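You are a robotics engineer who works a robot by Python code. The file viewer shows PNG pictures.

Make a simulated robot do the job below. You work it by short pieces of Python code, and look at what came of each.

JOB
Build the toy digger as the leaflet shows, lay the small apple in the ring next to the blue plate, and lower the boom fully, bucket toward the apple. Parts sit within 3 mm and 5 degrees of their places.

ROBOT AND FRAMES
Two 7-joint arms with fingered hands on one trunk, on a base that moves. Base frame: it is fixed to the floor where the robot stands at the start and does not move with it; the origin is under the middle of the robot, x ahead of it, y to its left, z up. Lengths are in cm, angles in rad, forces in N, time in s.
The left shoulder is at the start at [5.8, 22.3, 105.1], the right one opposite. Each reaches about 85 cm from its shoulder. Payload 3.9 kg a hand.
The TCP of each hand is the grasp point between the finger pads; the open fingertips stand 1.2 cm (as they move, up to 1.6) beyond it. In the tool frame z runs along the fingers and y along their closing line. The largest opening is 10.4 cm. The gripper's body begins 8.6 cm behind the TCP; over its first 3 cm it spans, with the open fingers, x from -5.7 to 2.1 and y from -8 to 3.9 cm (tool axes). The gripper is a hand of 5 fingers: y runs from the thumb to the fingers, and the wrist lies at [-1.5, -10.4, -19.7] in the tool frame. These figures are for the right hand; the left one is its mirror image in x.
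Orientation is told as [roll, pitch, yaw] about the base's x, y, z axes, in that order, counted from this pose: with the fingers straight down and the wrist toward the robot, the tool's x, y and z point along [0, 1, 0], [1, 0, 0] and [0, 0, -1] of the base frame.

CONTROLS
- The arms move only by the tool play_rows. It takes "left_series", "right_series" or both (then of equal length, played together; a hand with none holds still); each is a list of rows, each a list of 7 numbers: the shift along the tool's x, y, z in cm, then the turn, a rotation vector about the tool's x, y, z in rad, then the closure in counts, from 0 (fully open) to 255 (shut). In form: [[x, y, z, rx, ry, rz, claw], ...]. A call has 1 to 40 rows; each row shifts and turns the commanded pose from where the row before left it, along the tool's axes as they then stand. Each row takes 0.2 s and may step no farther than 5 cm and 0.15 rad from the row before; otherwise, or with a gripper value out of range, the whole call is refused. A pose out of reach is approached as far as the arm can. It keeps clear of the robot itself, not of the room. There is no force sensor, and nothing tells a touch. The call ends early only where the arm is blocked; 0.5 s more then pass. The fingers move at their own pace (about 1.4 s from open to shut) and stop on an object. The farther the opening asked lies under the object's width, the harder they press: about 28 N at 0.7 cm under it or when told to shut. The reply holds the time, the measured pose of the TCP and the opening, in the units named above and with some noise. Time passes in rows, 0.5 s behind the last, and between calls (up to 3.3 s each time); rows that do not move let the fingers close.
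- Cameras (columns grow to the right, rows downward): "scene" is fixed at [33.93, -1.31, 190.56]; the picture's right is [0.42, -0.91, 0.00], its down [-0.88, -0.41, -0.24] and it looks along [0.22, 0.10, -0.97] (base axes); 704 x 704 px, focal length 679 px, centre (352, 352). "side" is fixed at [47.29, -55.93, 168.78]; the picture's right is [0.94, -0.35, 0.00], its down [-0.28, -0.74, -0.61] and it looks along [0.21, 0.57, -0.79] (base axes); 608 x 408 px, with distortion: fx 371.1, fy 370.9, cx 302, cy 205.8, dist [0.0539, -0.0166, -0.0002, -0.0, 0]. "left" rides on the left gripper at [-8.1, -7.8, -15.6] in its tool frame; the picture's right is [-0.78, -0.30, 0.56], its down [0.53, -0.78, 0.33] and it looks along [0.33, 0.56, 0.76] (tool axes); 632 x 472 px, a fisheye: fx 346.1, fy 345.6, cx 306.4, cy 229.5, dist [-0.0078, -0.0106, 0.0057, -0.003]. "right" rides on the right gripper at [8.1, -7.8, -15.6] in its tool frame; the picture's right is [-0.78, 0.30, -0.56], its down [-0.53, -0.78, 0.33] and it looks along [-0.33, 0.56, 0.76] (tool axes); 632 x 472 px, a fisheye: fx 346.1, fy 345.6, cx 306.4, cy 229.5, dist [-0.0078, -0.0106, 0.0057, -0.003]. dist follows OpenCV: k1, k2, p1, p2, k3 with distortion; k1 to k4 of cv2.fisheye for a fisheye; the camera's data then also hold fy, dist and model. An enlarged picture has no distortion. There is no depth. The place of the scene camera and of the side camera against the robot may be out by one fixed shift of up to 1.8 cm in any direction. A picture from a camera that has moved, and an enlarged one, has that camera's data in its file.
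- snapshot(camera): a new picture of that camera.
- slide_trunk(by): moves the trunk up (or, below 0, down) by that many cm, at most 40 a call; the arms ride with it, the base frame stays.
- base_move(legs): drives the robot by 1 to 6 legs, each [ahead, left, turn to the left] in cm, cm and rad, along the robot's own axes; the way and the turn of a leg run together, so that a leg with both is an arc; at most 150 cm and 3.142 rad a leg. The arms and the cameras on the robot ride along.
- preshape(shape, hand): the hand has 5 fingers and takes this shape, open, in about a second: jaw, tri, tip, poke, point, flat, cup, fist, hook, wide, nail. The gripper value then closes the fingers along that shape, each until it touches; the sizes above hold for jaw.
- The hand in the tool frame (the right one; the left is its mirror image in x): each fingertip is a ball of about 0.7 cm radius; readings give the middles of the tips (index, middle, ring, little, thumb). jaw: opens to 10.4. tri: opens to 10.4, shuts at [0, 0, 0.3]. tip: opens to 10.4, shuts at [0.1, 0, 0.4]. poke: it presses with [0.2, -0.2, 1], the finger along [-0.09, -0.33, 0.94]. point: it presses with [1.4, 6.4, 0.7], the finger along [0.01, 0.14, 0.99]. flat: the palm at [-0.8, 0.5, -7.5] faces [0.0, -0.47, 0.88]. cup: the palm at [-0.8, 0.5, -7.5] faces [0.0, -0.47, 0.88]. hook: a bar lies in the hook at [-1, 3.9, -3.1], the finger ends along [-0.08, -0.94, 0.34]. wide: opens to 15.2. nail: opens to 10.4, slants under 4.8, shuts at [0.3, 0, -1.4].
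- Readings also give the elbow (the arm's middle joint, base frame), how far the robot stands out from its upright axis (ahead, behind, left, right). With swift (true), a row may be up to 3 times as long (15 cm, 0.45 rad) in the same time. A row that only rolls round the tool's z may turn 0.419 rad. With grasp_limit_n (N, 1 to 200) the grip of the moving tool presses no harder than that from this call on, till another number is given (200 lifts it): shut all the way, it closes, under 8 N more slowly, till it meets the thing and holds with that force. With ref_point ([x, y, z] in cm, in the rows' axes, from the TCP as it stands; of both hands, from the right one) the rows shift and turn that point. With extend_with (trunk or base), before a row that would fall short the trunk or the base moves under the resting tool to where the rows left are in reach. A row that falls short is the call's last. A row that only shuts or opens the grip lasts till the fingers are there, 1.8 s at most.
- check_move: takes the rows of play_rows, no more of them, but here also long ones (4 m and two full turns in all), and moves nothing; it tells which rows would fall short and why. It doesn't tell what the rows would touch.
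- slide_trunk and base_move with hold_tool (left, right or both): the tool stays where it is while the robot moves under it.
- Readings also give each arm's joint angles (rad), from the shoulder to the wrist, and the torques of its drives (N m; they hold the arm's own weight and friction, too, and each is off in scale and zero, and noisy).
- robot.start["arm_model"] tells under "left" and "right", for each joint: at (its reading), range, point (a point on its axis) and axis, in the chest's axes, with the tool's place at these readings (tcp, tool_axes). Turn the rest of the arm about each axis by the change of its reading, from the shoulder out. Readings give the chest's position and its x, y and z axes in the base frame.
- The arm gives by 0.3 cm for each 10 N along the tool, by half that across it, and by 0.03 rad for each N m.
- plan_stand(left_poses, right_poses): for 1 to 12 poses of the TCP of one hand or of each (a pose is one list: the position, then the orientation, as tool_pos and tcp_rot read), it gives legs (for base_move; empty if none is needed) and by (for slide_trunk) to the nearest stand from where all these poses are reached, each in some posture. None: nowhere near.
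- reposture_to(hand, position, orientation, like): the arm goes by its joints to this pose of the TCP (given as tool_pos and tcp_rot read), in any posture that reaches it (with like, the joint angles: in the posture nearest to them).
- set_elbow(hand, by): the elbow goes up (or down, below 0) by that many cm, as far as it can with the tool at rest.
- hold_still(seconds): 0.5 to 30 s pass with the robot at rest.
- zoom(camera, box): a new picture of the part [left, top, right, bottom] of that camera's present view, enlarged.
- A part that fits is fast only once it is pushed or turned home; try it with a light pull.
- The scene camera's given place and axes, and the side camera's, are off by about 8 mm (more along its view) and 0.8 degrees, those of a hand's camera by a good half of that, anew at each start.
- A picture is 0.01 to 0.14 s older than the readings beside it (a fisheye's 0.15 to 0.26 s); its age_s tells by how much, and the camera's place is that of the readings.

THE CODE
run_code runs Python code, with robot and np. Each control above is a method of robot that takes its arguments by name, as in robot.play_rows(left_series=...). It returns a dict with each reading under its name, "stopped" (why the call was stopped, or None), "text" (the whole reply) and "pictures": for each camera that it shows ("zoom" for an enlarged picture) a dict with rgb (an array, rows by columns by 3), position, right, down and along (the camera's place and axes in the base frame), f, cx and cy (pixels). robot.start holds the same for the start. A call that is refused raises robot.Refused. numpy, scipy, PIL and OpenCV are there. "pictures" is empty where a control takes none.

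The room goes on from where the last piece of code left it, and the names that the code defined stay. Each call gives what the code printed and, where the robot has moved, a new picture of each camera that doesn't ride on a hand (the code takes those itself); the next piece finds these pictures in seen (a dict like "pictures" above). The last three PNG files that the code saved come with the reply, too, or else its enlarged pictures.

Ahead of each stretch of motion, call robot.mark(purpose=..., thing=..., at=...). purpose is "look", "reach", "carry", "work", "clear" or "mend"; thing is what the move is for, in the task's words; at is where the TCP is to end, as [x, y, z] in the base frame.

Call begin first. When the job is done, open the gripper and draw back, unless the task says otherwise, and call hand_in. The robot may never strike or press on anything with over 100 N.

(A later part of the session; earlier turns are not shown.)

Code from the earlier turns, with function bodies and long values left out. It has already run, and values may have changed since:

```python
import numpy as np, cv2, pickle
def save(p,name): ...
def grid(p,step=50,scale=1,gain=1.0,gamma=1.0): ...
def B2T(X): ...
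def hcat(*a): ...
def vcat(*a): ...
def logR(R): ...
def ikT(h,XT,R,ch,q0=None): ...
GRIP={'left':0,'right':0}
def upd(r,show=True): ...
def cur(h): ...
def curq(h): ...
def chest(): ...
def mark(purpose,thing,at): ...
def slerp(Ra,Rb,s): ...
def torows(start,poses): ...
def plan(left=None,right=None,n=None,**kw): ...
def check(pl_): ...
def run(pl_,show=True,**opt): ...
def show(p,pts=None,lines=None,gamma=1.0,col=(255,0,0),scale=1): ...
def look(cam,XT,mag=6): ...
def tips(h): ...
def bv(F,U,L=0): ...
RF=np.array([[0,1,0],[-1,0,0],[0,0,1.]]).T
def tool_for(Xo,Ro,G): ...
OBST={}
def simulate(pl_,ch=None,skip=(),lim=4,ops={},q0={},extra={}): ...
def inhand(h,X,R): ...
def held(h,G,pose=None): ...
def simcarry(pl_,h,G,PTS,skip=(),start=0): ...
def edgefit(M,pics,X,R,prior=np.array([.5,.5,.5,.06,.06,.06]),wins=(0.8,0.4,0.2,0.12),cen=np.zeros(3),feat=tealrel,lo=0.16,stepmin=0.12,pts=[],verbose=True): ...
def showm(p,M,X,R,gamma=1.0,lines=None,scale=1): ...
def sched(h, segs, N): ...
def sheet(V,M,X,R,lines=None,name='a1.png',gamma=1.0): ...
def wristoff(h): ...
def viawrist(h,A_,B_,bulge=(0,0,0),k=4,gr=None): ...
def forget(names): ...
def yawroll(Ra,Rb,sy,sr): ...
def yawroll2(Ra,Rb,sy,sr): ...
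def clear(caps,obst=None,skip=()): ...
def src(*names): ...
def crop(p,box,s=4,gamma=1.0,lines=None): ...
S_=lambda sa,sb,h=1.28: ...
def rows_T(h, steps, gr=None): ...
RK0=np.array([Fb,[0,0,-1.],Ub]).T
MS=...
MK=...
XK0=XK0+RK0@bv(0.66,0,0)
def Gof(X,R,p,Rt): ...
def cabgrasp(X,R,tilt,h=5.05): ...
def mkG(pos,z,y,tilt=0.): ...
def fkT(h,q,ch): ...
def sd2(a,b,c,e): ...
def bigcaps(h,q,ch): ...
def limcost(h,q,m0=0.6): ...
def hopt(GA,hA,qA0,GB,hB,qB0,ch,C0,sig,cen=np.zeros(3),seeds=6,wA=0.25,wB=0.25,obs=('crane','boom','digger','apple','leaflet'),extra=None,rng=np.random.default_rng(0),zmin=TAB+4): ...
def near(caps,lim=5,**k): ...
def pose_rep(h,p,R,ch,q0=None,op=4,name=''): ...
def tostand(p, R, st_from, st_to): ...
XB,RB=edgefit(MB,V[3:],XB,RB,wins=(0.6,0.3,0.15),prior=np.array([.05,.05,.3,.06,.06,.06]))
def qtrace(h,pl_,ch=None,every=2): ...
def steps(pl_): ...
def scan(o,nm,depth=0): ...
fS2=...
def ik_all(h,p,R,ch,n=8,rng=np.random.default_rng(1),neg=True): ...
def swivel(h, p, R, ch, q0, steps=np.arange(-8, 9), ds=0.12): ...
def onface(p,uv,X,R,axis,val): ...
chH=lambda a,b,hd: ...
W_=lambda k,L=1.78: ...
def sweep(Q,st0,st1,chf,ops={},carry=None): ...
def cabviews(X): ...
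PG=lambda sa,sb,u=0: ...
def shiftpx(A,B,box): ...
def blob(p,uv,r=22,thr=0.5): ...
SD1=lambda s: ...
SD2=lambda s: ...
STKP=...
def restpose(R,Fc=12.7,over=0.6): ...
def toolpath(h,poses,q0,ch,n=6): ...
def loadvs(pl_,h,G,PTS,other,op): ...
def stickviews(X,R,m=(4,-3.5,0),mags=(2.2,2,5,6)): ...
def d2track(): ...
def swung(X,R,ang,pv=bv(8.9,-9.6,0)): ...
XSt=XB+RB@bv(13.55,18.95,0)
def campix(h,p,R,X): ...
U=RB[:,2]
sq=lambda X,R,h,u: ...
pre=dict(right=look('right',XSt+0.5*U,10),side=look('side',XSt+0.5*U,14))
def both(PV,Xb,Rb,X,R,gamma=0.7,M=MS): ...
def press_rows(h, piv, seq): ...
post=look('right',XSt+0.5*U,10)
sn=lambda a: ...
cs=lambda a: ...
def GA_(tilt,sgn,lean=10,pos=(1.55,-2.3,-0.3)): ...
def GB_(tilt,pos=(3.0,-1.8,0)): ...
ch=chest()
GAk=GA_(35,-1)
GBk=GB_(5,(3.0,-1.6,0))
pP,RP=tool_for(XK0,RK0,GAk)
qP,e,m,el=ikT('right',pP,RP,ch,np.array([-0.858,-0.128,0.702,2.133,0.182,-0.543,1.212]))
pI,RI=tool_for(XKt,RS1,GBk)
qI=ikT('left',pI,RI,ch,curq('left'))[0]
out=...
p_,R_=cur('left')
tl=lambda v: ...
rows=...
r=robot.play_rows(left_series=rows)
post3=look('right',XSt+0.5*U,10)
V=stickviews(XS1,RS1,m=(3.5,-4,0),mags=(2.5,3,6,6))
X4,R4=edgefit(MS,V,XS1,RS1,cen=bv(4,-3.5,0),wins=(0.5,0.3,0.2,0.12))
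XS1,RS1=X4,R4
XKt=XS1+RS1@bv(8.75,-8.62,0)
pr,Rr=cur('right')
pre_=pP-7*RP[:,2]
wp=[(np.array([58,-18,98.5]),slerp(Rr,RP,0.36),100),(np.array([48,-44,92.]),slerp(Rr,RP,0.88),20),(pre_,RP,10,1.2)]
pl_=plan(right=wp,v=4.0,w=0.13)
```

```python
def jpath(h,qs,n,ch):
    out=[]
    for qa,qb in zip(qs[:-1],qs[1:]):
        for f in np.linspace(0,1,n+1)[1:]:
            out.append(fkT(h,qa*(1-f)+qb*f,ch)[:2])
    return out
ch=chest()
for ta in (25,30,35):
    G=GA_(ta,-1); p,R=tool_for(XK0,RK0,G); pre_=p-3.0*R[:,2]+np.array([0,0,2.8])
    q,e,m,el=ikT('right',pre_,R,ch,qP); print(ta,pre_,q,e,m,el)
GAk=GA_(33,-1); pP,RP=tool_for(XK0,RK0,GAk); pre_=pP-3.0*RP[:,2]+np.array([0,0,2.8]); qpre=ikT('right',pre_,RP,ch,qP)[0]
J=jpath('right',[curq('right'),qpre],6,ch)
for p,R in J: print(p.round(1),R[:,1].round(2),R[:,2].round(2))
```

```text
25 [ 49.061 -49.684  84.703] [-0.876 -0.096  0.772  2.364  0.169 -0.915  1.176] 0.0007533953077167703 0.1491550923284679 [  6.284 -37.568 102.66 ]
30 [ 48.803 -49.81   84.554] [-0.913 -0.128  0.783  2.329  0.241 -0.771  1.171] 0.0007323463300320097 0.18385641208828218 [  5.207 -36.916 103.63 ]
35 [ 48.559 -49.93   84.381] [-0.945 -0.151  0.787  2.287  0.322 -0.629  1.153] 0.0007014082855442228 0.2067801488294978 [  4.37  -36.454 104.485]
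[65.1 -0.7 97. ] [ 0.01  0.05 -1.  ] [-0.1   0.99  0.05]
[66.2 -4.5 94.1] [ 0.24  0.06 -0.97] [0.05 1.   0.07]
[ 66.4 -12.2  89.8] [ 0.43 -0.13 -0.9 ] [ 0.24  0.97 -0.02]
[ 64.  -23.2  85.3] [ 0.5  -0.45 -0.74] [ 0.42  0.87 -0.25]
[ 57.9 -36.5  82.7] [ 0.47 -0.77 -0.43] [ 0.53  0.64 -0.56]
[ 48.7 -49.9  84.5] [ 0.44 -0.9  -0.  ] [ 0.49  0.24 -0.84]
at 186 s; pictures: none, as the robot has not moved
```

```python
KPTS=np.array([p for a,b,*_ in MK[1] for p in np.linspace(a,b,6)])
wp=[(np.array([64.5,-11,94.5]),J[2][1],110),(np.array([62,-25,90.5]),J[3][1],70),(np.array([56,-39,87.5]),slerp(J[4][1],RP,0.2),25),(pre_,RP,5,1.2)]
pl_=plan(right=wp,v=4.0,w=0.13); simulate(pl_,extra={'bucket':XK0+KPTS@RK0.T}); steps(pl_); qtrace('right',pl_); print(robot.check_move(right_series=torows(*pl_['right']))['text'])
```

```text
sim right 21 rows err 0.00 margin 0.13 [-0.93 -0.14  0.79  2.3   0.29 -0.69  1.16] elbow [  5. -37. 104.]
  near: {('right', 'tower1'): (0.5, 'middletip', 12), ('right', 'roller'): (1.9, 'middletip', 13), ('right', 'bucket'): (2.6, 'middletip', 18)} arm-arm (np.float64(19.8), 'thumbtip', 'thumbtip', 0)
right 21 max step 3.79 cm 0.123 rad
0 [65. -1. 98.] [ 0.59  0.75 -0.65  1.78  1.6  -1.23  2.47] m 0.53 e 0.00 [ 52. -44. 105.]
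2 [65. -4. 97.] [ 0.44  0.87 -0.62  1.95  1.43 -1.03  2.51] m 0.50 e 0.00 [ 49. -48. 105.]
4 [65. -7. 96.] [ 0.04  0.62 -0.16  2.11  1.06 -1.16  2.37] m 0.41 e 0.00 [ 39. -46.  98.]
6 [ 64. -11.  95.] [-0.2   0.41  0.06  2.19  0.85 -1.1   2.14] m 0.32 e 0.00 [ 31. -44.  95.]
8 [ 63. -17.  93.] [-0.4   0.35  0.22  2.26  0.77 -1.03  2.  ] m 0.25 e 0.00 [ 24. -44.  96.]
10 [ 62. -24.  91.] [-0.56  0.26  0.38  2.31  0.72 -1.    1.83] m 0.21 e 0.00 [ 19. -44.  97.]
12 [ 60. -30.  89.] [-0.67  0.16  0.52  2.36  0.62 -1.01  1.66] m 0.15 e 0.00 [ 15. -43.  98.]
14 [ 57. -36.  88.] [-0.76  0.06  0.62  2.39  0.5  -0.97  1.51] m 0.13 e 0.00 [ 11. -41. 100.]
16 [ 54. -42.  87.] [-0.83 -0.03  0.7   2.38  0.41 -0.88  1.35] m 0.13 e 0.00 [  8. -39. 102.]
18 [ 51. -47.  85.] [-0.9  -0.11  0.76  2.34  0.34 -0.77  1.22] m 0.17 e 0.00 [  6. -37. 103.]
20 [ 49. -50.  84.] [-0.93 -0.14  0.79  2.3   0.29 -0.69  1.16] m 0.21 e 0.00 [  5. -37. 104.]
every row is in reach
right fingertips at the last pose, as now bent (base frame): [[65.6, -30.9, 84.4], [64.6, -32.0, 83.4], [58.9, -32.9, 87.5], [57.9, -33.9, 87.4], [61.0, -27.6, 84.0]]
at 186 s; pictures: scene, side
```

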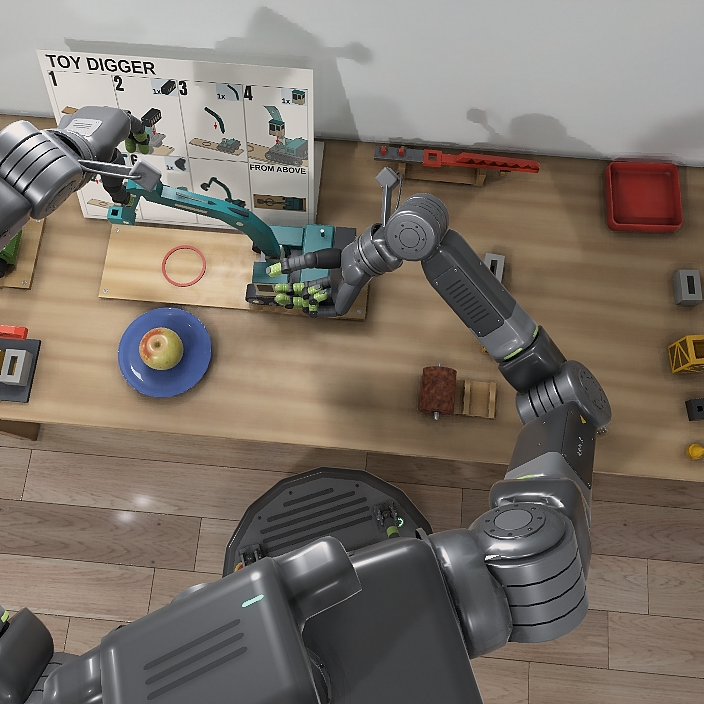

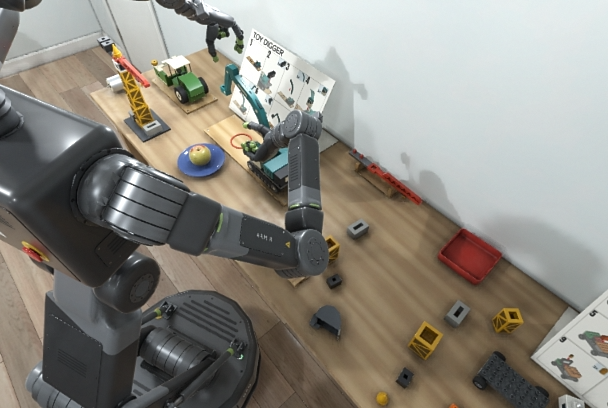

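```python
wp=[(np.array([64.5,-11,96]),J[2][1],150),(np.array([62,-25,93.5]),slerp(J[2][1],J[3][1],0.85),150),(np.array([56.5,-39,90.3]),slerp(J[3][1],J[4][1],0.95),110),(pre_,RP,5,1.1)]
pl_=plan(right=wp,v=4.0,w=0.13); simulate(pl_,extra={'bucket':XK0+KPTS@RK0.T},lim=6); steps(pl_); qtrace('right',pl_); print(robot.check_move(right_series=torows(*pl_['right']))['text'])
```

```text
sim right 21 rows err 0.00 margin 0.10 [-0.9  -0.18  0.82  2.3   0.33 -0.7   1.08] elbow [  5. -35. 103.]
  near: {('right', 'tower1'): (4.0, 'middletip', 13), ('right', 'roller'): (5.0, 'middletip', 13), ('right', 'bucket'): (3.0, 'middletip', 19)} arm-arm (np.float64(19.8), 'thumbtip', 'thumbtip', 0)
right 21 max step 3.83 cm 0.124 rad
0 [65. -1. 98.] [ 0.59  0.75 -0.65  1.78  1.6  -1.23  2.47] m 0.53 e 0.00 [ 52. -44. 105.]
2 [65. -4. 98.] [ 0.45  0.88 -0.62  1.96  1.43 -1.03  2.52] m 0.48 e 0.00 [ 49. -48. 106.]
4 [65. -7. 97.] [ 0.04  0.62 -0.15  2.13  1.06 -1.18  2.39] m 0.39 e 0.00 [ 39. -46.  98.]
6 [ 64. -11.  96.] [-0.19  0.41  0.07  2.23  0.86 -1.14  2.17] m 0.28 e 0.00 [ 31. -44.  95.]
8 [ 63. -17.  95.] [-0.39  0.37  0.25  2.31  0.81 -1.09  2.03] m 0.20 e 0.00 [ 25. -45.  96.]
10 [ 62. -25.  94.] [-0.55  0.28  0.46  2.36  0.81 -1.09  1.84] m 0.16 e 0.00 [ 19. -45.  97.]
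12 [ 59. -32.  92.] [-0.66  0.15  0.64  2.4   0.75 -1.1   1.62] m 0.11 e 0.00 [ 15. -43.  98.]
14 [ 57. -38.  90.] [-0.74  0.03  0.77  2.41  0.68 -1.04  1.41] m 0.10 e 0.00 [ 11. -40. 100.]
16 [ 53. -43.  88.] [-0.81 -0.06  0.81  2.39  0.57 -0.94  1.25] m 0.12 e 0.00 [  8. -38. 101.]
18 [ 50. -48.  86.] [-0.87 -0.14  0.82  2.35  0.42 -0.8   1.13] m 0.17 e 0.00 [  6. -36. 103.]
20 [ 49. -50.  84.] [-0.9  -0.18  0.82  2.3   0.33 -0.7   1.08] m 0.21 e 0.00 [  5. -35. 103.]
every row is in reach
right fingertips at the last pose, as now bent (base frame): [[65.7, -31.0, 84.4], [64.6, -32.1, 83.4], [59.0, -33.0, 87.5], [57.9, -33.9, 87.4], [61.0, -27.6, 84.0]]
at 186 s; pictures: scene, side
```

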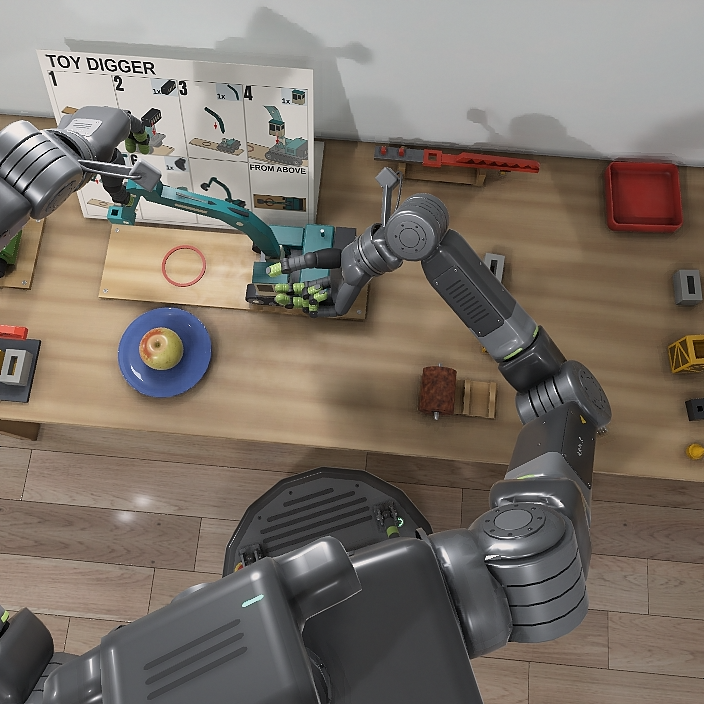

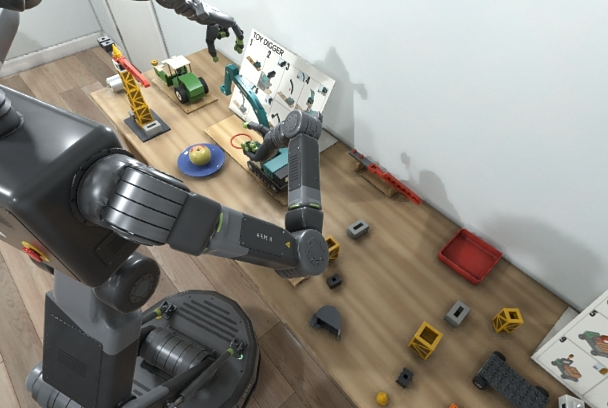

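```python
mark('reach','bucket',pP)
run(pl_)
def bucketviews(X,R,m=(2.6,-2.5,0),mags=(2.2,2.2,8,8),cams=('left','right','scene','side')):
    return [look(c,X+R@bv(*m),k) for c,k in zip(cams,mags)]
KV=bucketviews(XK0,RK0,mags=(2.2,7,7),cams=('right','scene','side'))
ims=[showm(p,MK,XK0,RK0,gamma=0.6) for p in KV]
save(hcat(*ims),'a1.png')
```

```text
t 191.0 base [20.246 -9.986  0.391] chest [ 17.128 -10.903 124.5  ]
  left [ 73.144  17.917 111.59 ] y [ 1.    -0.007  0.029] z [ 0.029 -0.    -1.   ] open 5.78 q [ 1.97  0.4  -1.99  1.4   1.56 -0.82  0.69]
  right [ 48.705 -49.909  84.31 ] y [ 0.442 -0.897 -0.005] z [ 0.49   0.246 -0.836] open 9.81 q [-1.09  0.04  0.65  2.3   0.07 -0.64  1.57]
  miss right [ 0.049 -0.026 -0.143] [ 0.006 -0.001  0.002]
at 191 s; pictures: scene, side, a1.png
```

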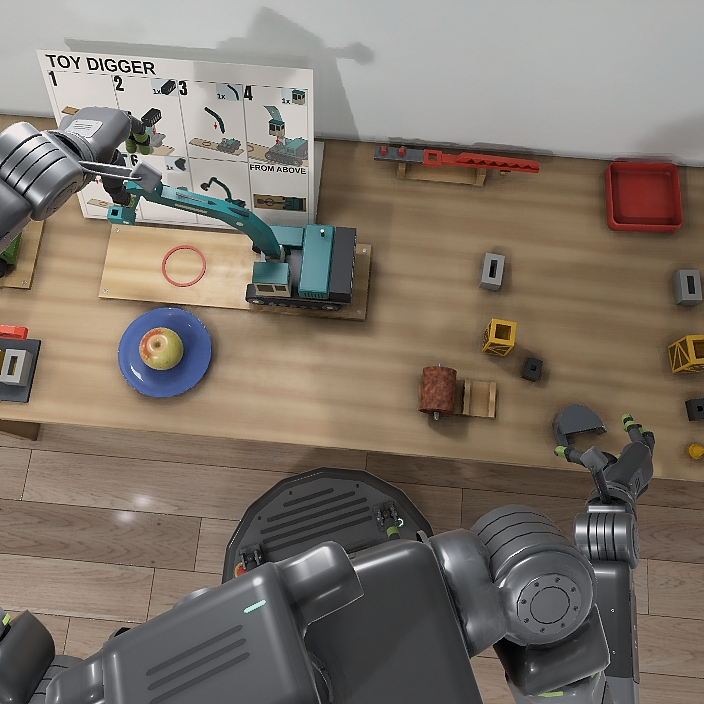

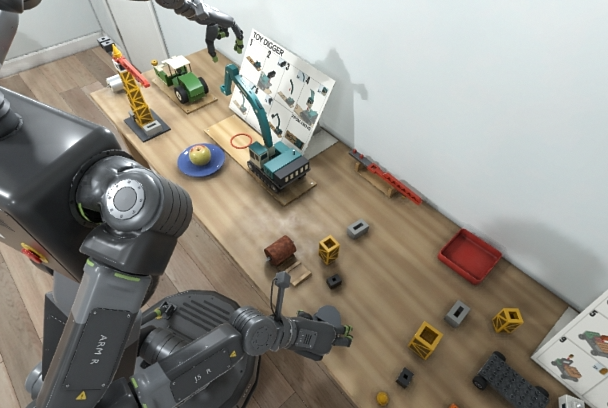

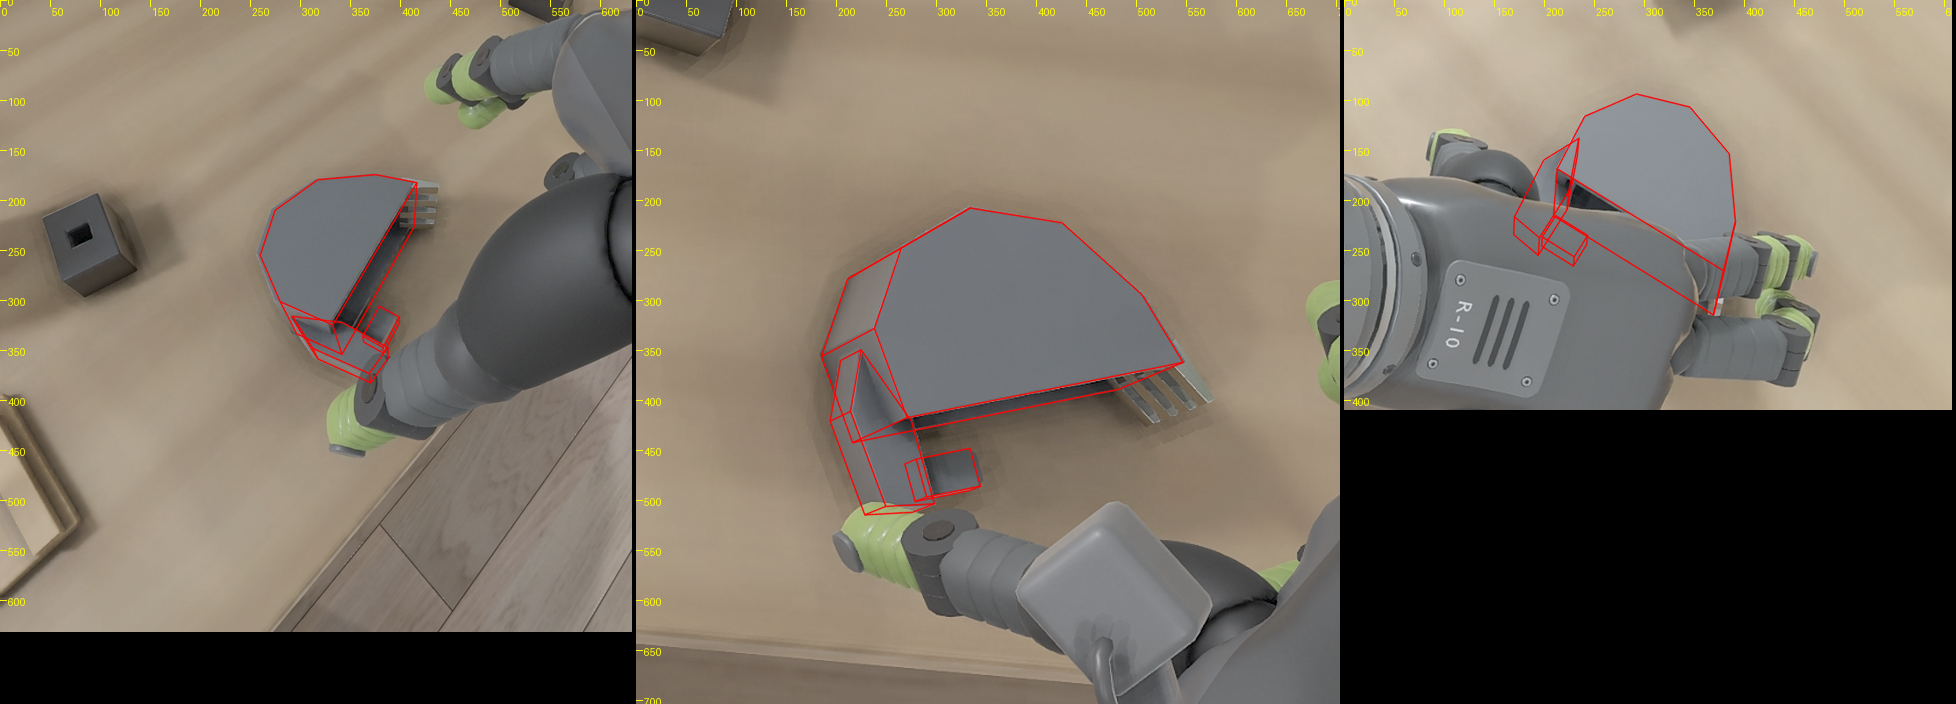

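```python
GAk=GA_(33,-1,lean=12,pos=(1.5,-2.35,0.1)); pP,RP=tool_for(XK0,RK0,GAk); print(pP)
teeth=np.array([bv(f,u,l) for f,u in ((0.28,-6.5),(0.8,-6.3)) for l in np.linspace(-2,2,9)])
KP2=np.vstack([KPTS,teeth])
pl_=plan(right=[(pP-1.8*RP[:,2],RP,5),(pP,RP,5,1.5)],v=1.6,w=0.1); simulate(pl_,extra={'bucket':XK0+KP2@RK0.T},ops={'right':9.8}); steps(pl_)
mark('reach','bucket',pP)
rows=torows(*pl_['right'])+[[0,0,0,0,0,0,255]]
r=robot.play_rows(right_series=rows,grasp_limit_n=16); GRIP['right']=255; upd(r)
print([(RK0.T@(t-XK0))[[0,2,1]].round(2) for t in B2T(np.array(r['right_fingertips']))])
KV=bucketviews(XK0,RK0,mags=(2.2,7,7),cams=('right','scene','side'))
save(hcat(*[showm(p,MK,XK0,RK0,gamma=0.6) for p in KV]),'a1.png')
```

```text
[ 50.094 -49.237  78.737]
sim right 7 rows err 0.00 margin 0.23 [-0.85 -0.1   0.7   2.12  0.2  -0.57  1.17] elbow [  6. -37. 102.]
  near: {('right', 'table'): (1.0, 'middletip', 6), ('right', 'bucket'): (0.7, 'thumb', 6)} arm-arm (np.float64(33.8), 'upper', 'upper', 0)
right 7 max step 1.29 cm 0.010 rad
t 194.5 base [20.246 -9.986  0.391] chest [ 17.131 -10.893 124.5  ]
  left [ 73.148  17.927 111.58 ] y [ 1.    -0.007  0.029] z [ 0.029 -0.    -1.   ] open 5.78 q [ 1.97  0.4  -1.99  1.4   1.56 -0.82  0.69]
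  right [ 50.072 -49.107  78.75 ] y [ 0.465 -0.885 -0.002] z [ 0.482  0.255 -0.839] open 6.97 q [-0.96  0.03  0.59  2.13 -0.01 -0.56  1.52]
[array([-30.06,  61.73,  77.82]), array([-31.35,  62.91,  77.87]), array([-35.69,  59.74,  83.94]), array([-36.64,  60.32,  84.51]), array([-35.79,  55.56,  77.94])]
at 194 s; pictures: scene, side, a1.png
```

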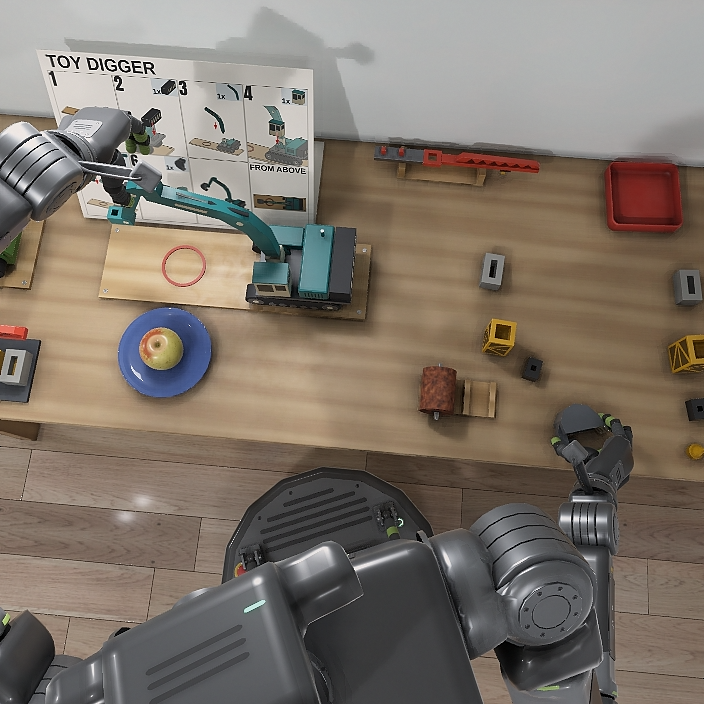

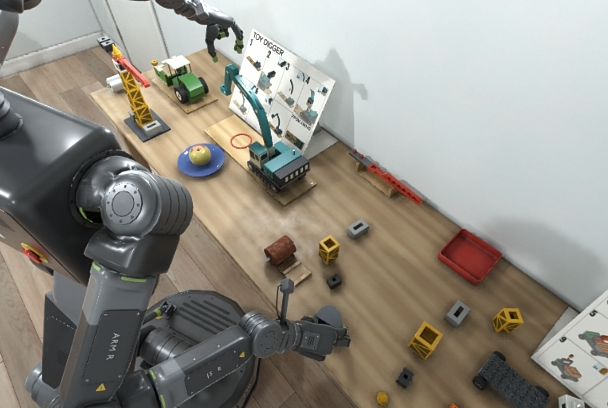

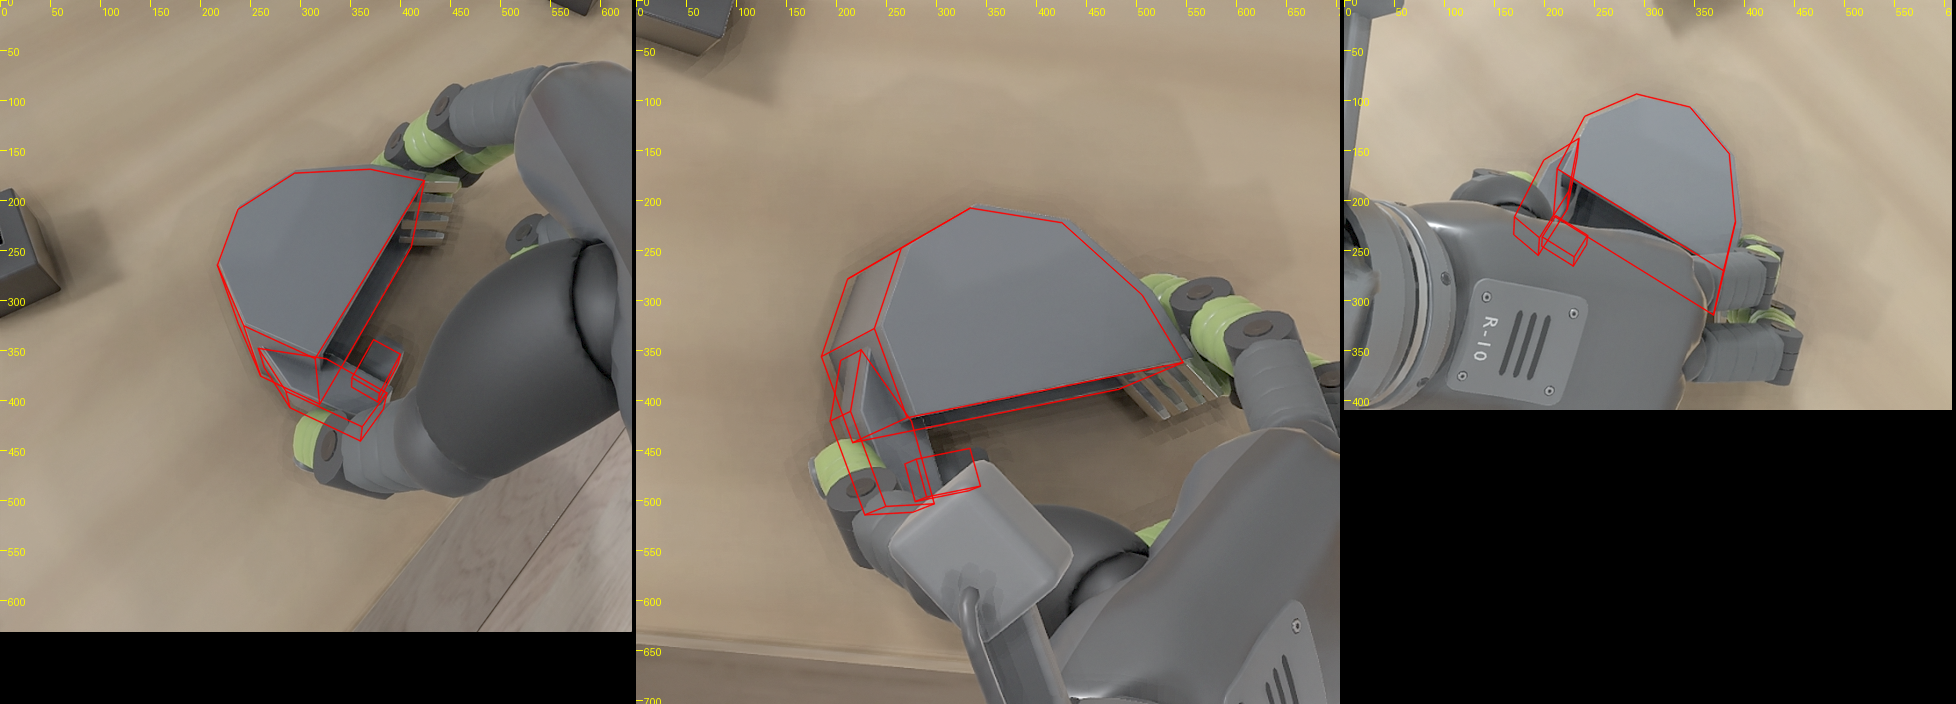

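```python
XK1=XK0+RK0@bv(0.08,-0.12,0); Gk=inhand('right',XK1,RK0)
print([(RK0.T@(t-XK1))[[0,2,1]].round(2) for t in tips('right')])
ch=chest(); cen=bv(3,-2.5,0)
RHo=slerp(out[0][2],out[1][2],0.55); CH=np.array([55.5,1.5,98.]); XHo=CH-RHo@cen; print(RHo)
pA,RA=tool_for(XHo,RHo,Gk); pB,RB_=tool_for(XHo,RHo,GBk)
qA=ikT('right',pA,RA,ch,out[1][3])[0]; pose_rep('right',pA,RA,ch,qA,op=7); pose_rep('left',pB,RB_,ch,out[1][4],op=7)
pr,Rr=cur('right'); lift=pr+np.array([1.0,0.5,4.0]); ql=ikT('right',lift,Rr,ch,curq('right'))[0]
J=jpath('right',[ql,qA],5,ch)
for p,R in J: print(p.round(1),R[:,1].round(2),R[:,2].round(2))
```

```text
[array([ 2.86, -6.21, -0.6 ]), array([ 1.44, -6.68,  0.31]), array([-4.13, -2.58, -3.93]), array([-5.37, -2.73, -3.8 ]), array([ 0.36,  1.82, -0.22])]
[[ 0.651 -0.739  0.172]
 [ 0.759  0.633 -0.155]
 [ 0.006  0.231  0.973]]
 right q [ 0.06  0.55 -0.32  1.98  1.59 -1.09  2.01] err 0.00 margin 0.53 elbow [ 39. -44.  96.] {}
 left q [ 1.37  0.38 -1.45  1.83  1.33 -1.25  0.38] err 0.00 margin 0.68 elbow [ 37.  32. 118.] {}
[ 58.7 -34.3  82.7] [ 0.55 -0.73 -0.4 ] [ 0.49  0.67 -0.56]
[ 62.2 -20.9  86.3] [ 0.6 -0.4 -0.7] [ 0.34  0.91 -0.23]
[ 61.6 -10.3  91.1] [ 0.51 -0.02 -0.86] [0.11 0.99 0.04]
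[58.4 -3.5 95.3] [ 0.28  0.24 -0.93] [-0.1   0.97  0.22]
[54.7 -0.3 98.2] [-0.04  0.31 -0.95] [-0.25  0.92  0.31]
at 194 s; pictures: none, as the robot has not moved
```

```python
pl,Rl=cur('left')
preB=pB-6.5*RB_[:,2]
wr=[(lift+np.array([0,0,0.8]),Rr,255,1.5),(np.array([56.5,-38,90.0]),J[0][1]),(np.array([60.5,-23,93.5]),J[1][1]),(np.array([60,-10.5,95.5]),J[2][1]),(np.array([57.5,-3.5,97.2]),J[3][1]),(pA,RA)]
wl=[(np.array([66,15,113.0]),slerp(Rl,RB_,0.3),100),(preB,RB_,70)]
N=len(plan(right=wr,v=3.8,w=0.12)['right'][1]); print(N)
pl_=plan(right=wr,n=N,v=3.8,w=0.12)
pl_['left']=sched('left',[(N-14,None),(14,wl)],N)
print(type(pl_['left']),len(pl_['left']))
```

```text
23
<class 'tuple'> 2
at 194 s; pictures: none, as the robot has not moved
```

```python
simulate(pl_,ops={'right':7.0},lim=6); simcarry(pl_,'right',Gk,KP2,start=3); loadvs(pl_,'right',Gk,KP2,'left',7.5); steps(pl_); qtrace('right',pl_); check(pl_)
```

```text
sim right 23 rows err 0.00 margin 0.10 [ 0.06  0.55 -0.31  1.98  1.59 -1.09  2.01] elbow [ 39. -44.  96.]
sim left 23 rows err 0.00 margin 0.75 [ 1.57  0.34 -1.48  1.77  1.51 -1.24  0.37] elbow [ 38.  32. 125.]
  near: {('left', 'boom'): (3.7, 'indextip', 9), ('left', 'stick'): (3.0, 'indextip', 9), ('right', 'tower1'): (3.5, 'middletip', 8), ('right', 'roller'): (4.7, 'middletip', 7), ('right', 'table'): (1.6, 'middletip', 0)} arm-arm (np.float64(3.5), 'indextip', 'thumb', 22)
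  load near: {'tower1': (3.0, 6), 'roller': (3.9, 7), 'smallblack': (4.2, 3), 'other': (3.8, 21)}
load vs left 3.8 ('indextip', 21)
right 23 max step 3.62 cm 0.114 rad
left 23 max step 2.14 cm 0.061 rad
0 [ 50. -49.  80.] [-0.89 -0.05  0.66  2.15  0.11 -0.59  1.31] m 0.26 e 0.00 [  6. -39. 103.]
2 [ 51. -48.  83.] [-0.87 -0.07  0.72  2.28  0.23 -0.73  1.23] m 0.24 e 0.00 [  6. -38. 102.]
4 [ 53. -44.  86.] [-0.82 -0.04  0.76  2.35  0.46 -0.88  1.2 ] m 0.16 e 0.00 [  8. -39. 101.]
6 [ 56. -39.  89.] [-0.76  0.01  0.76  2.39  0.65 -0.98  1.27] m 0.12 e 0.00 [ 10. -40. 100.]
8 [ 58. -33.  91.] [-0.66  0.04  0.69  2.41  0.74 -1.08  1.37] m 0.10 e 0.00 [ 13. -40.  98.]
10 [ 60. -26.  93.] [-0.59  0.14  0.54  2.39  0.78 -1.09  1.55] m 0.12 e 0.00 [ 16. -41.  97.]
12 [ 60. -20.  94.] [-0.49  0.22  0.37  2.35  0.85 -1.08  1.7 ] m 0.16 e 0.00 [ 20. -43.  96.]
14 [ 60. -13.  95.] [-0.38  0.29  0.19  2.28  0.94 -1.05  1.81] m 0.23 e 0.00 [ 24. -43.  95.]
16 [59. -8. 96.] [-0.26  0.36  0.05  2.2   1.09 -1.05  1.89] m 0.31 e 0.00 [ 28. -43.  94.]
18 [57. -4. 97.] [-0.14  0.43 -0.09  2.12  1.28 -1.06  1.94] m 0.40 e 0.00 [ 32. -43.  95.]
20 [56. -1. 98.] [-0.01  0.52 -0.23  2.03  1.48 -1.07  2.  ] m 0.48 e 0.00 [ 36. -44.  96.]
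22 [55. -0. 98.] [ 0.06  0.55 -0.31  1.98  1.59 -1.09  2.01] m 0.53 e 0.00 [ 39. -44.  96.]
every row is in reach
left fingertips at the last pose, as now bent (base frame): [[56.5, 18.8, 104.5], [57.2, 20.5, 104.4], [55.1, 23.5, 111.1], [55.4, 24.6, 111.7], [50.1, 22.1, 106.3]]
right fingertips at the last pose, as now bent (base frame): [[50.9, 20.7, 94.0], [49.4, 19.7, 93.7], [52.3, 12.6, 96.8], [51.8, 11.5, 96.6], [51.4, 17.8, 101.8]]
at 194 s; pictures: scene, side
```

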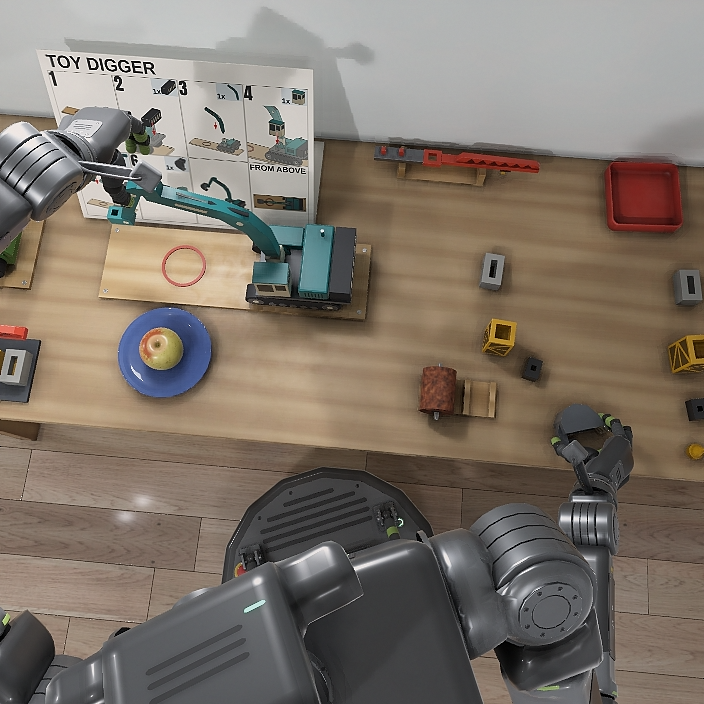

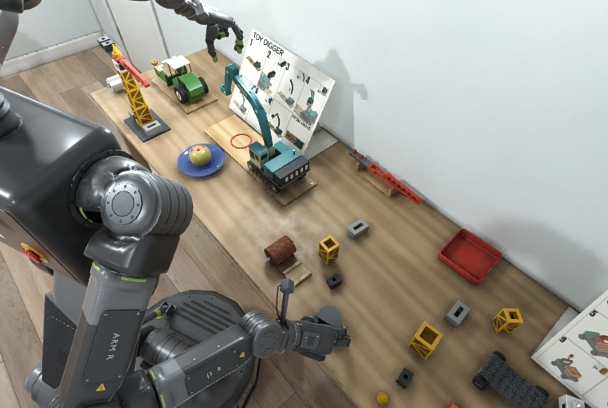

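```python
mark('carry','bucket',pA)
run(pl_)
Xk,Rk=held('right',Gk)
KV=bucketviews(Xk,Rk,mags=(2.5,2.5,7,9))
sheet(KV,MK,Xk,Rk,gamma=0.6)
```

```text
t 200.2 base [20.246 -9.986  0.391] chest [ 17.327 -10.913 124.6  ]
  left [ 57.568   0.881 105.82 ] y [ 0.74  -0.634 -0.225] z [-0.223  0.085 -0.971] open 7.6 q [ 1.92  0.31 -1.9   1.78  1.79 -0.88  0.34]
  right [54.375 -0.35  97.93 ] y [-0.036  0.297 -0.954] z [-0.254  0.921  0.296] open 6.55 q [-0.    0.39 -0.18  2.    1.48 -1.26  2.01]
  miss right [-0.287 -0.013 -0.256] [-0.009 -0.003 -0.001]
  miss left [0.297 0.149 0.059] [-0.004 -0.005 -0.001]
at 200 s; pictures: scene, side, a1.png
```

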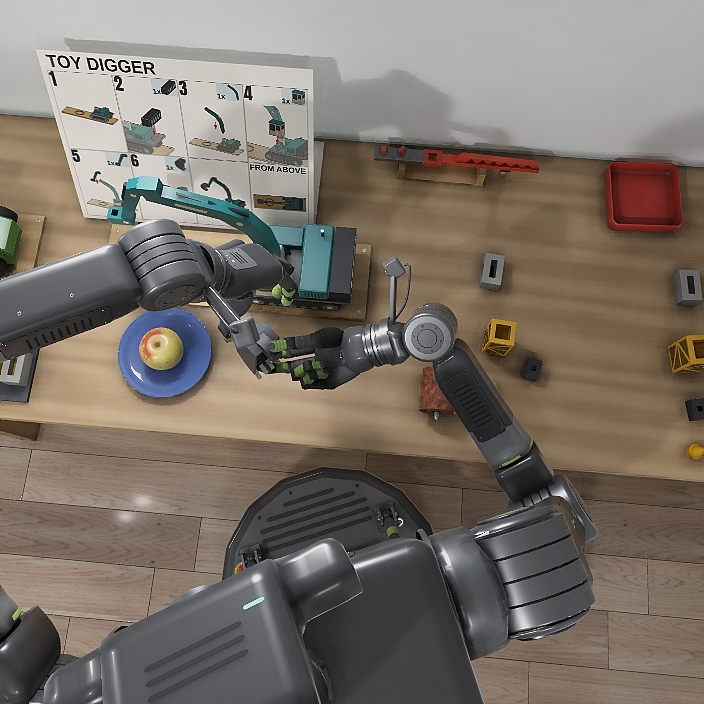

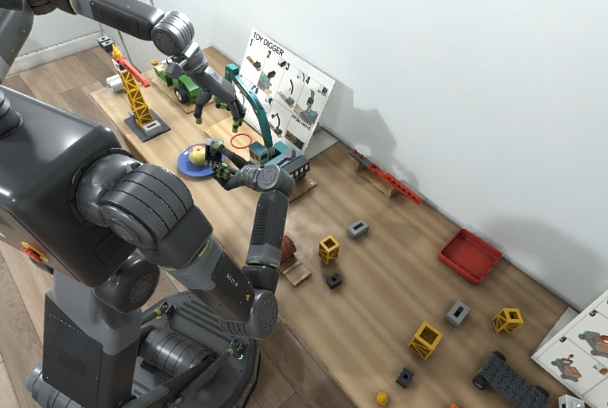

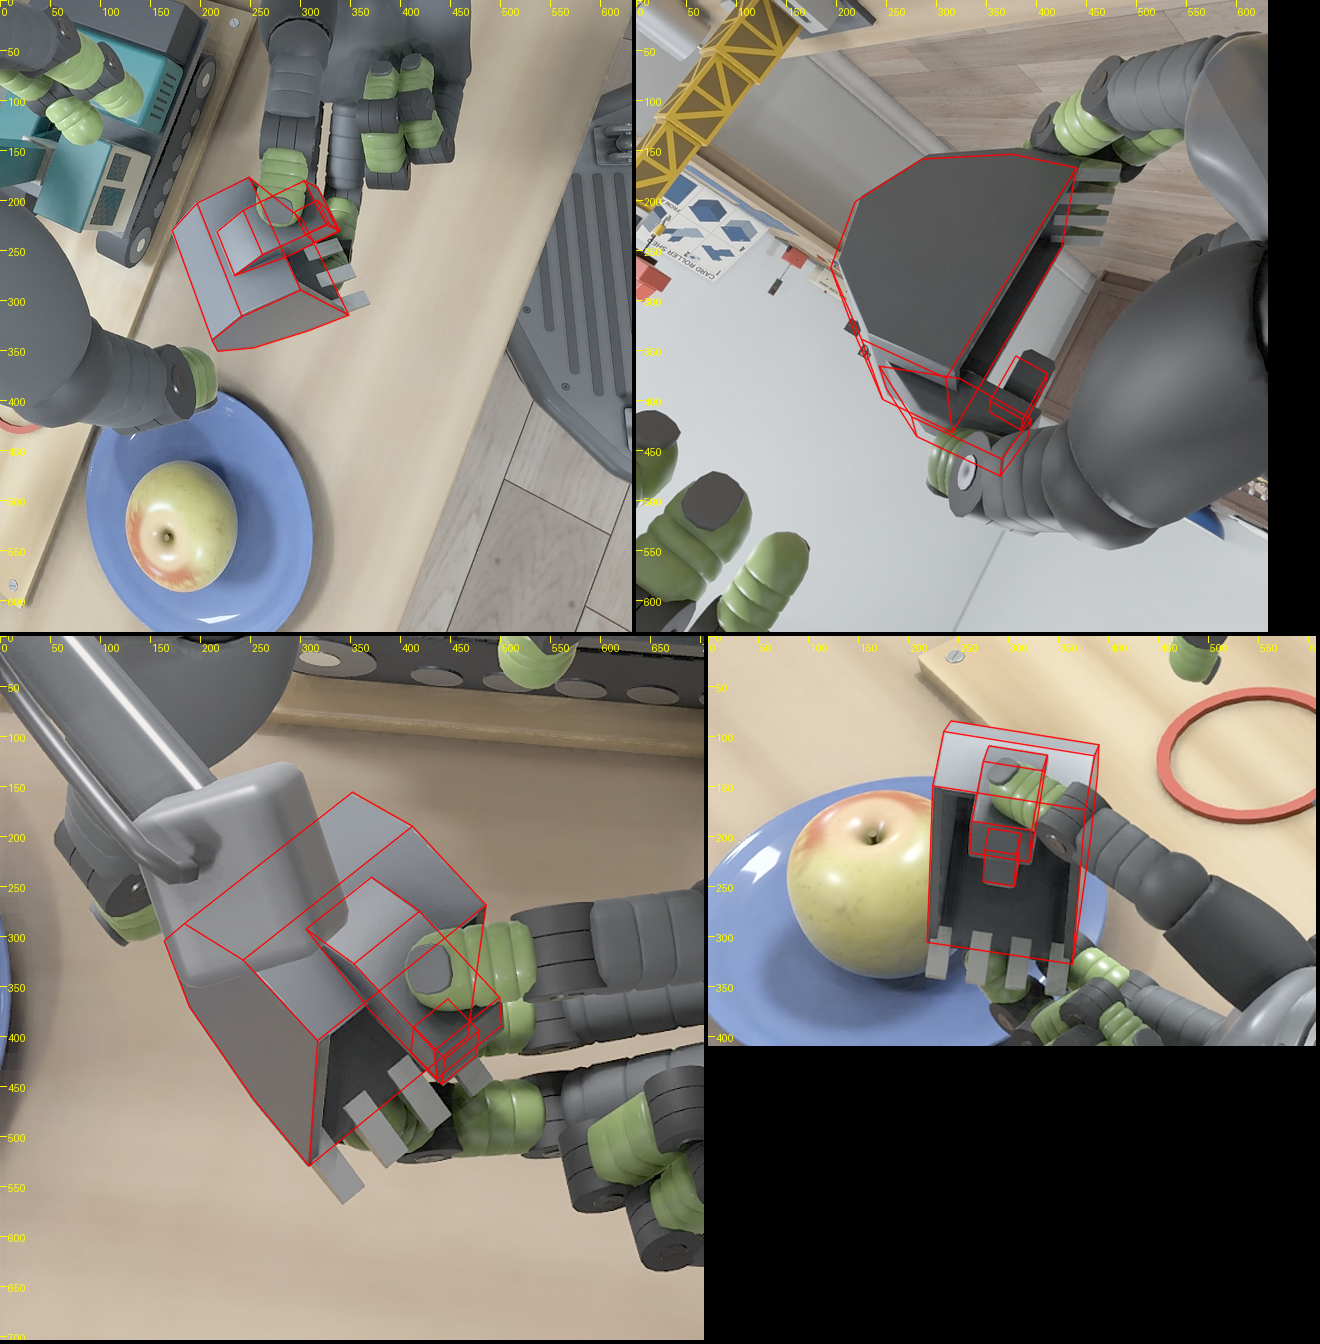

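```python
KV_h=KV; Xk_h,Rk_h=Xk.copy(),Rk.copy()
GBk=GB_(5,(2.95,-1.7,0)); pB,RB_=tool_for(Xk,Rk,GBk)
pl_=plan(left=[(pB-3.5*RB_[:,2],RB_,75),(pB,RB_,85,1.3)],v=1.8,w=0.1); simulate(pl_,ops={'right':7.0},extra={'bucket':Xk+KP2@Rk.T}); steps(pl_)
mark('reach','bucket',pB)
rows=torows(*pl_['left'])+[[0,0,0,0,0,0,255]]
r=robot.play_rows(left_series=rows,grasp_limit_n=24); GRIP['left']=255; upd(r)
Xk,Rk=held('right',Gk)
print([(Rk.T@(t-Xk))[[0,2,1]].round(2) for t in tips('left')])
KV=bucketviews(Xk,Rk,mags=(2.5,2.5,7,9))
sheet(KV,MK,Xk,Rk,gamma=0.6)
```

```text
sim left 7 rows err 0.00 margin 0.66 [ 1.47  0.4  -1.59  1.85  1.38 -1.12  0.41] elbow [ 37.  33. 122.]
  near: {('left', 'bucket'): (0.8, 'thumb', 6)} arm-arm (np.float64(1.9), 'index', 'thumb', 4)
left 7 max step 1.47 cm 0.002 rad
t 204.2 base [20.246 -9.986  0.391] chest [ 17.331 -10.787 124.63 ]
  left [55.317  1.199 99.09 ] y [ 0.74  -0.634 -0.225] z [-0.223  0.085 -0.971] open 3.56 q [ 1.83  0.32 -2.    1.86  1.6  -0.76  0.47]
  right [54.367 -0.315 97.95 ] y [-0.036  0.299 -0.954] z [-0.257  0.919  0.298] open 6.51 q [-0.    0.39 -0.18  2.    1.48 -1.26  2.  ]
[array([ 1.96, -1.44, -2.58]), array([ 3.75, -1.59, -2.54]), array([5.85, 4.63, 0.68]), array([6.96, 5.03, 0.78]), array([ 2.82, -1.42,  2.72])]
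at 204 s; pictures: scene, side, a1.png
```

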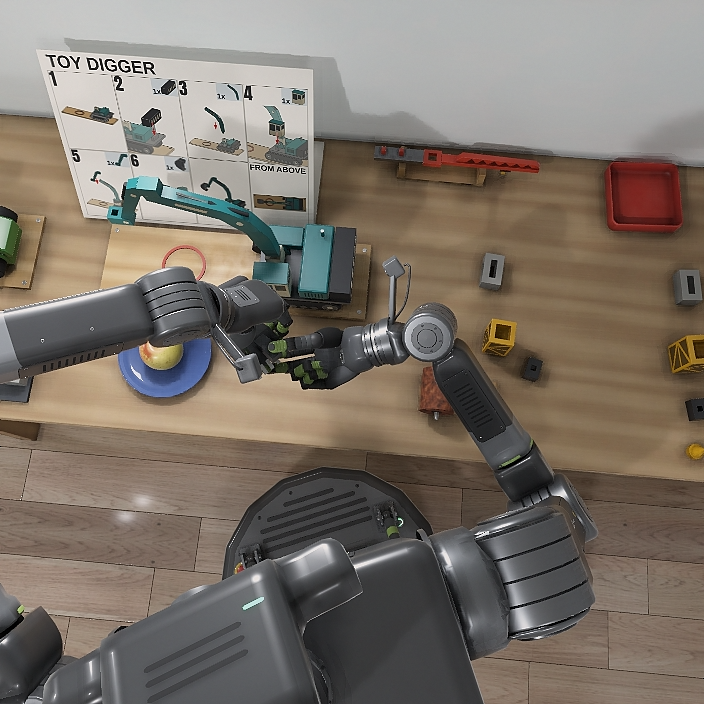

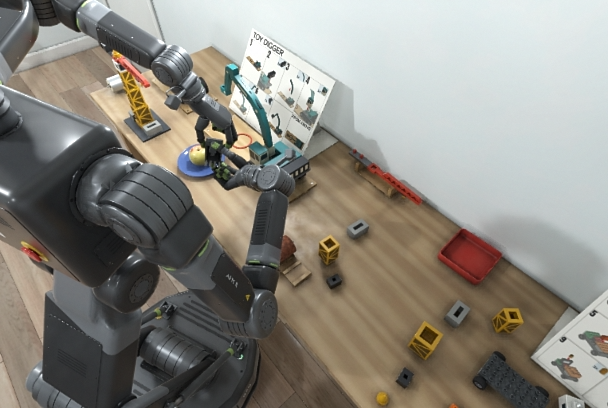

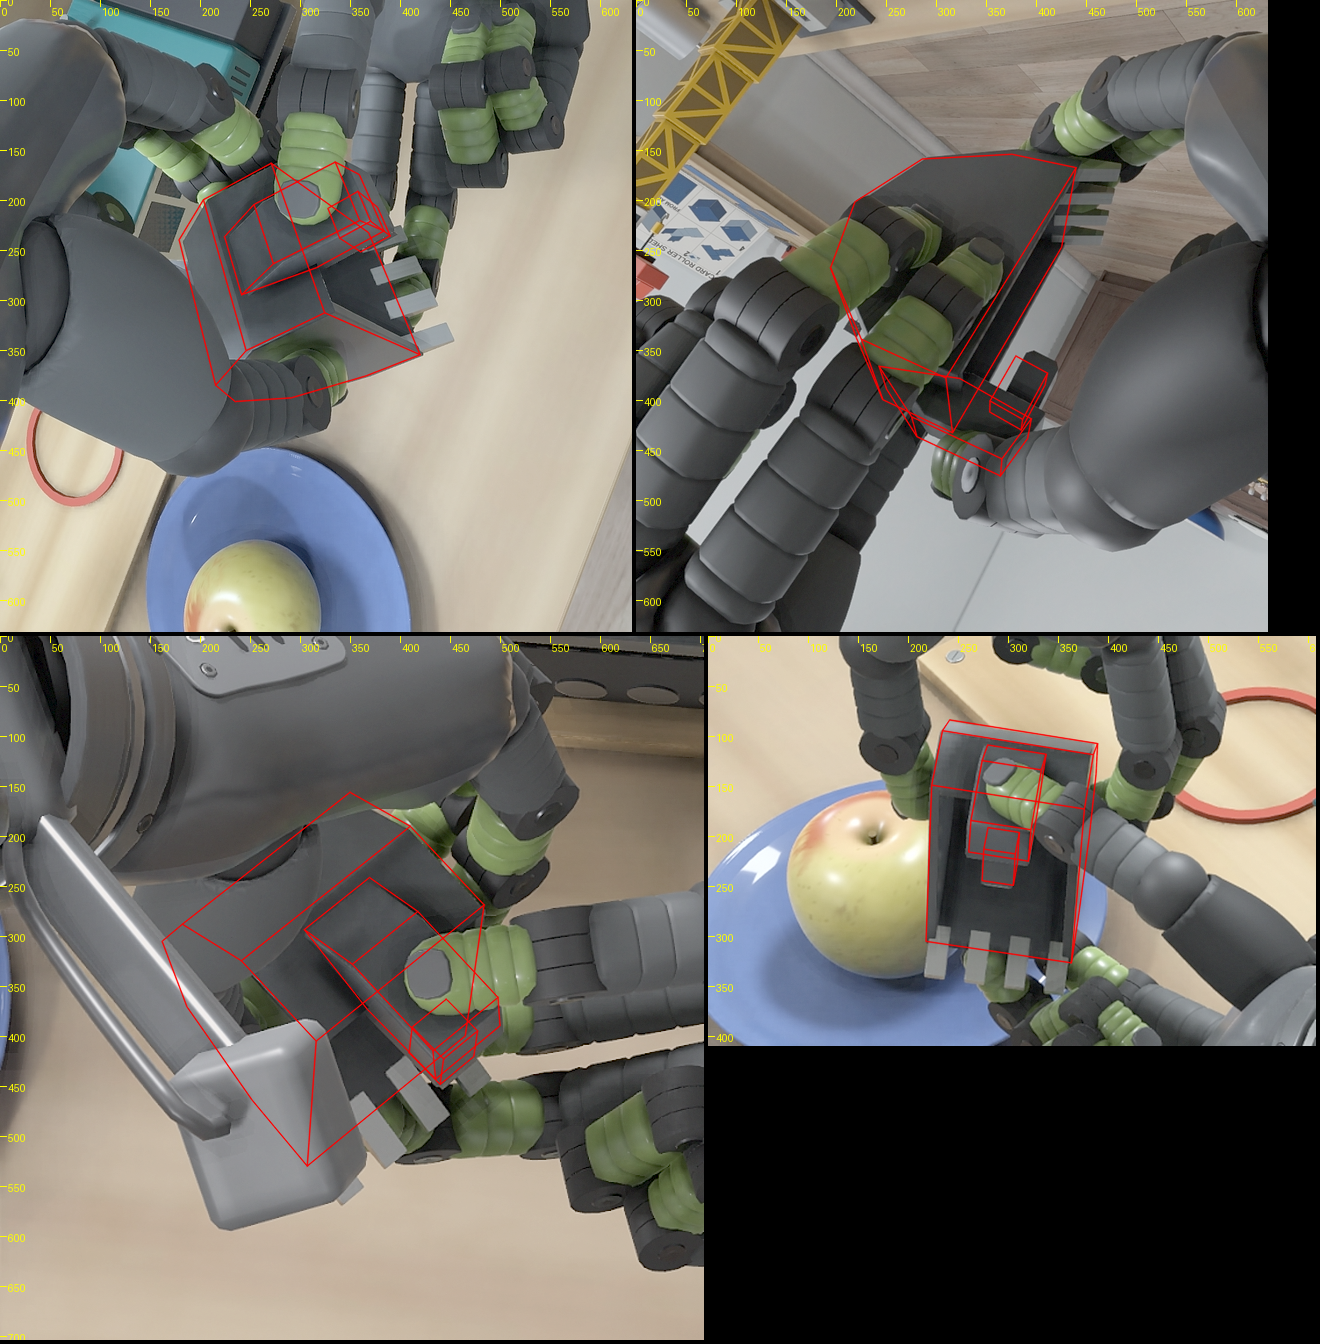

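```python
Gk2=inhand('left',Xk,Rk)
AC=np.array([58.2,20.9,79.9])
AV=[look('left',AC,2.2),look('side',AC,9),fS2['apple'],look('side',[74.2,20,77],9),look('scene',[74.2,20,77],9)]
print([ (p['cam'],p['rgb'].shape) for p in AV], fS2['appleD']['cam'])
circ=lambda c,r,n=24:[(np.array(c)+r*np.array([np.cos(t),np.sin(t),0]),np.array(c)+r*np.array([np.cos(t+2*np.pi/n),np.sin(t+2*np.pi/n),0])) for t in np.arange(n)*2*np.pi/n]
ims=[show(p,None,circ(AC,3.3)+circ([58,21,78],7.8)+circ([74.2,20,77.0],3.9)) for p in AV+[fS2['appleD']]]
save(vcat(hcat(ims[0],ims[1],ims[2]),hcat(ims[3],ims[4],ims[5])),'a1.png')
```

```text
[('left', (632, 632, 3)), ('side', (410, 608, 3)), ('scene', (704, 704, 3)), ('side', (410, 608, 3)), ('scene', (704, 704, 3))] side
at 204 s; pictures: a1.png
```

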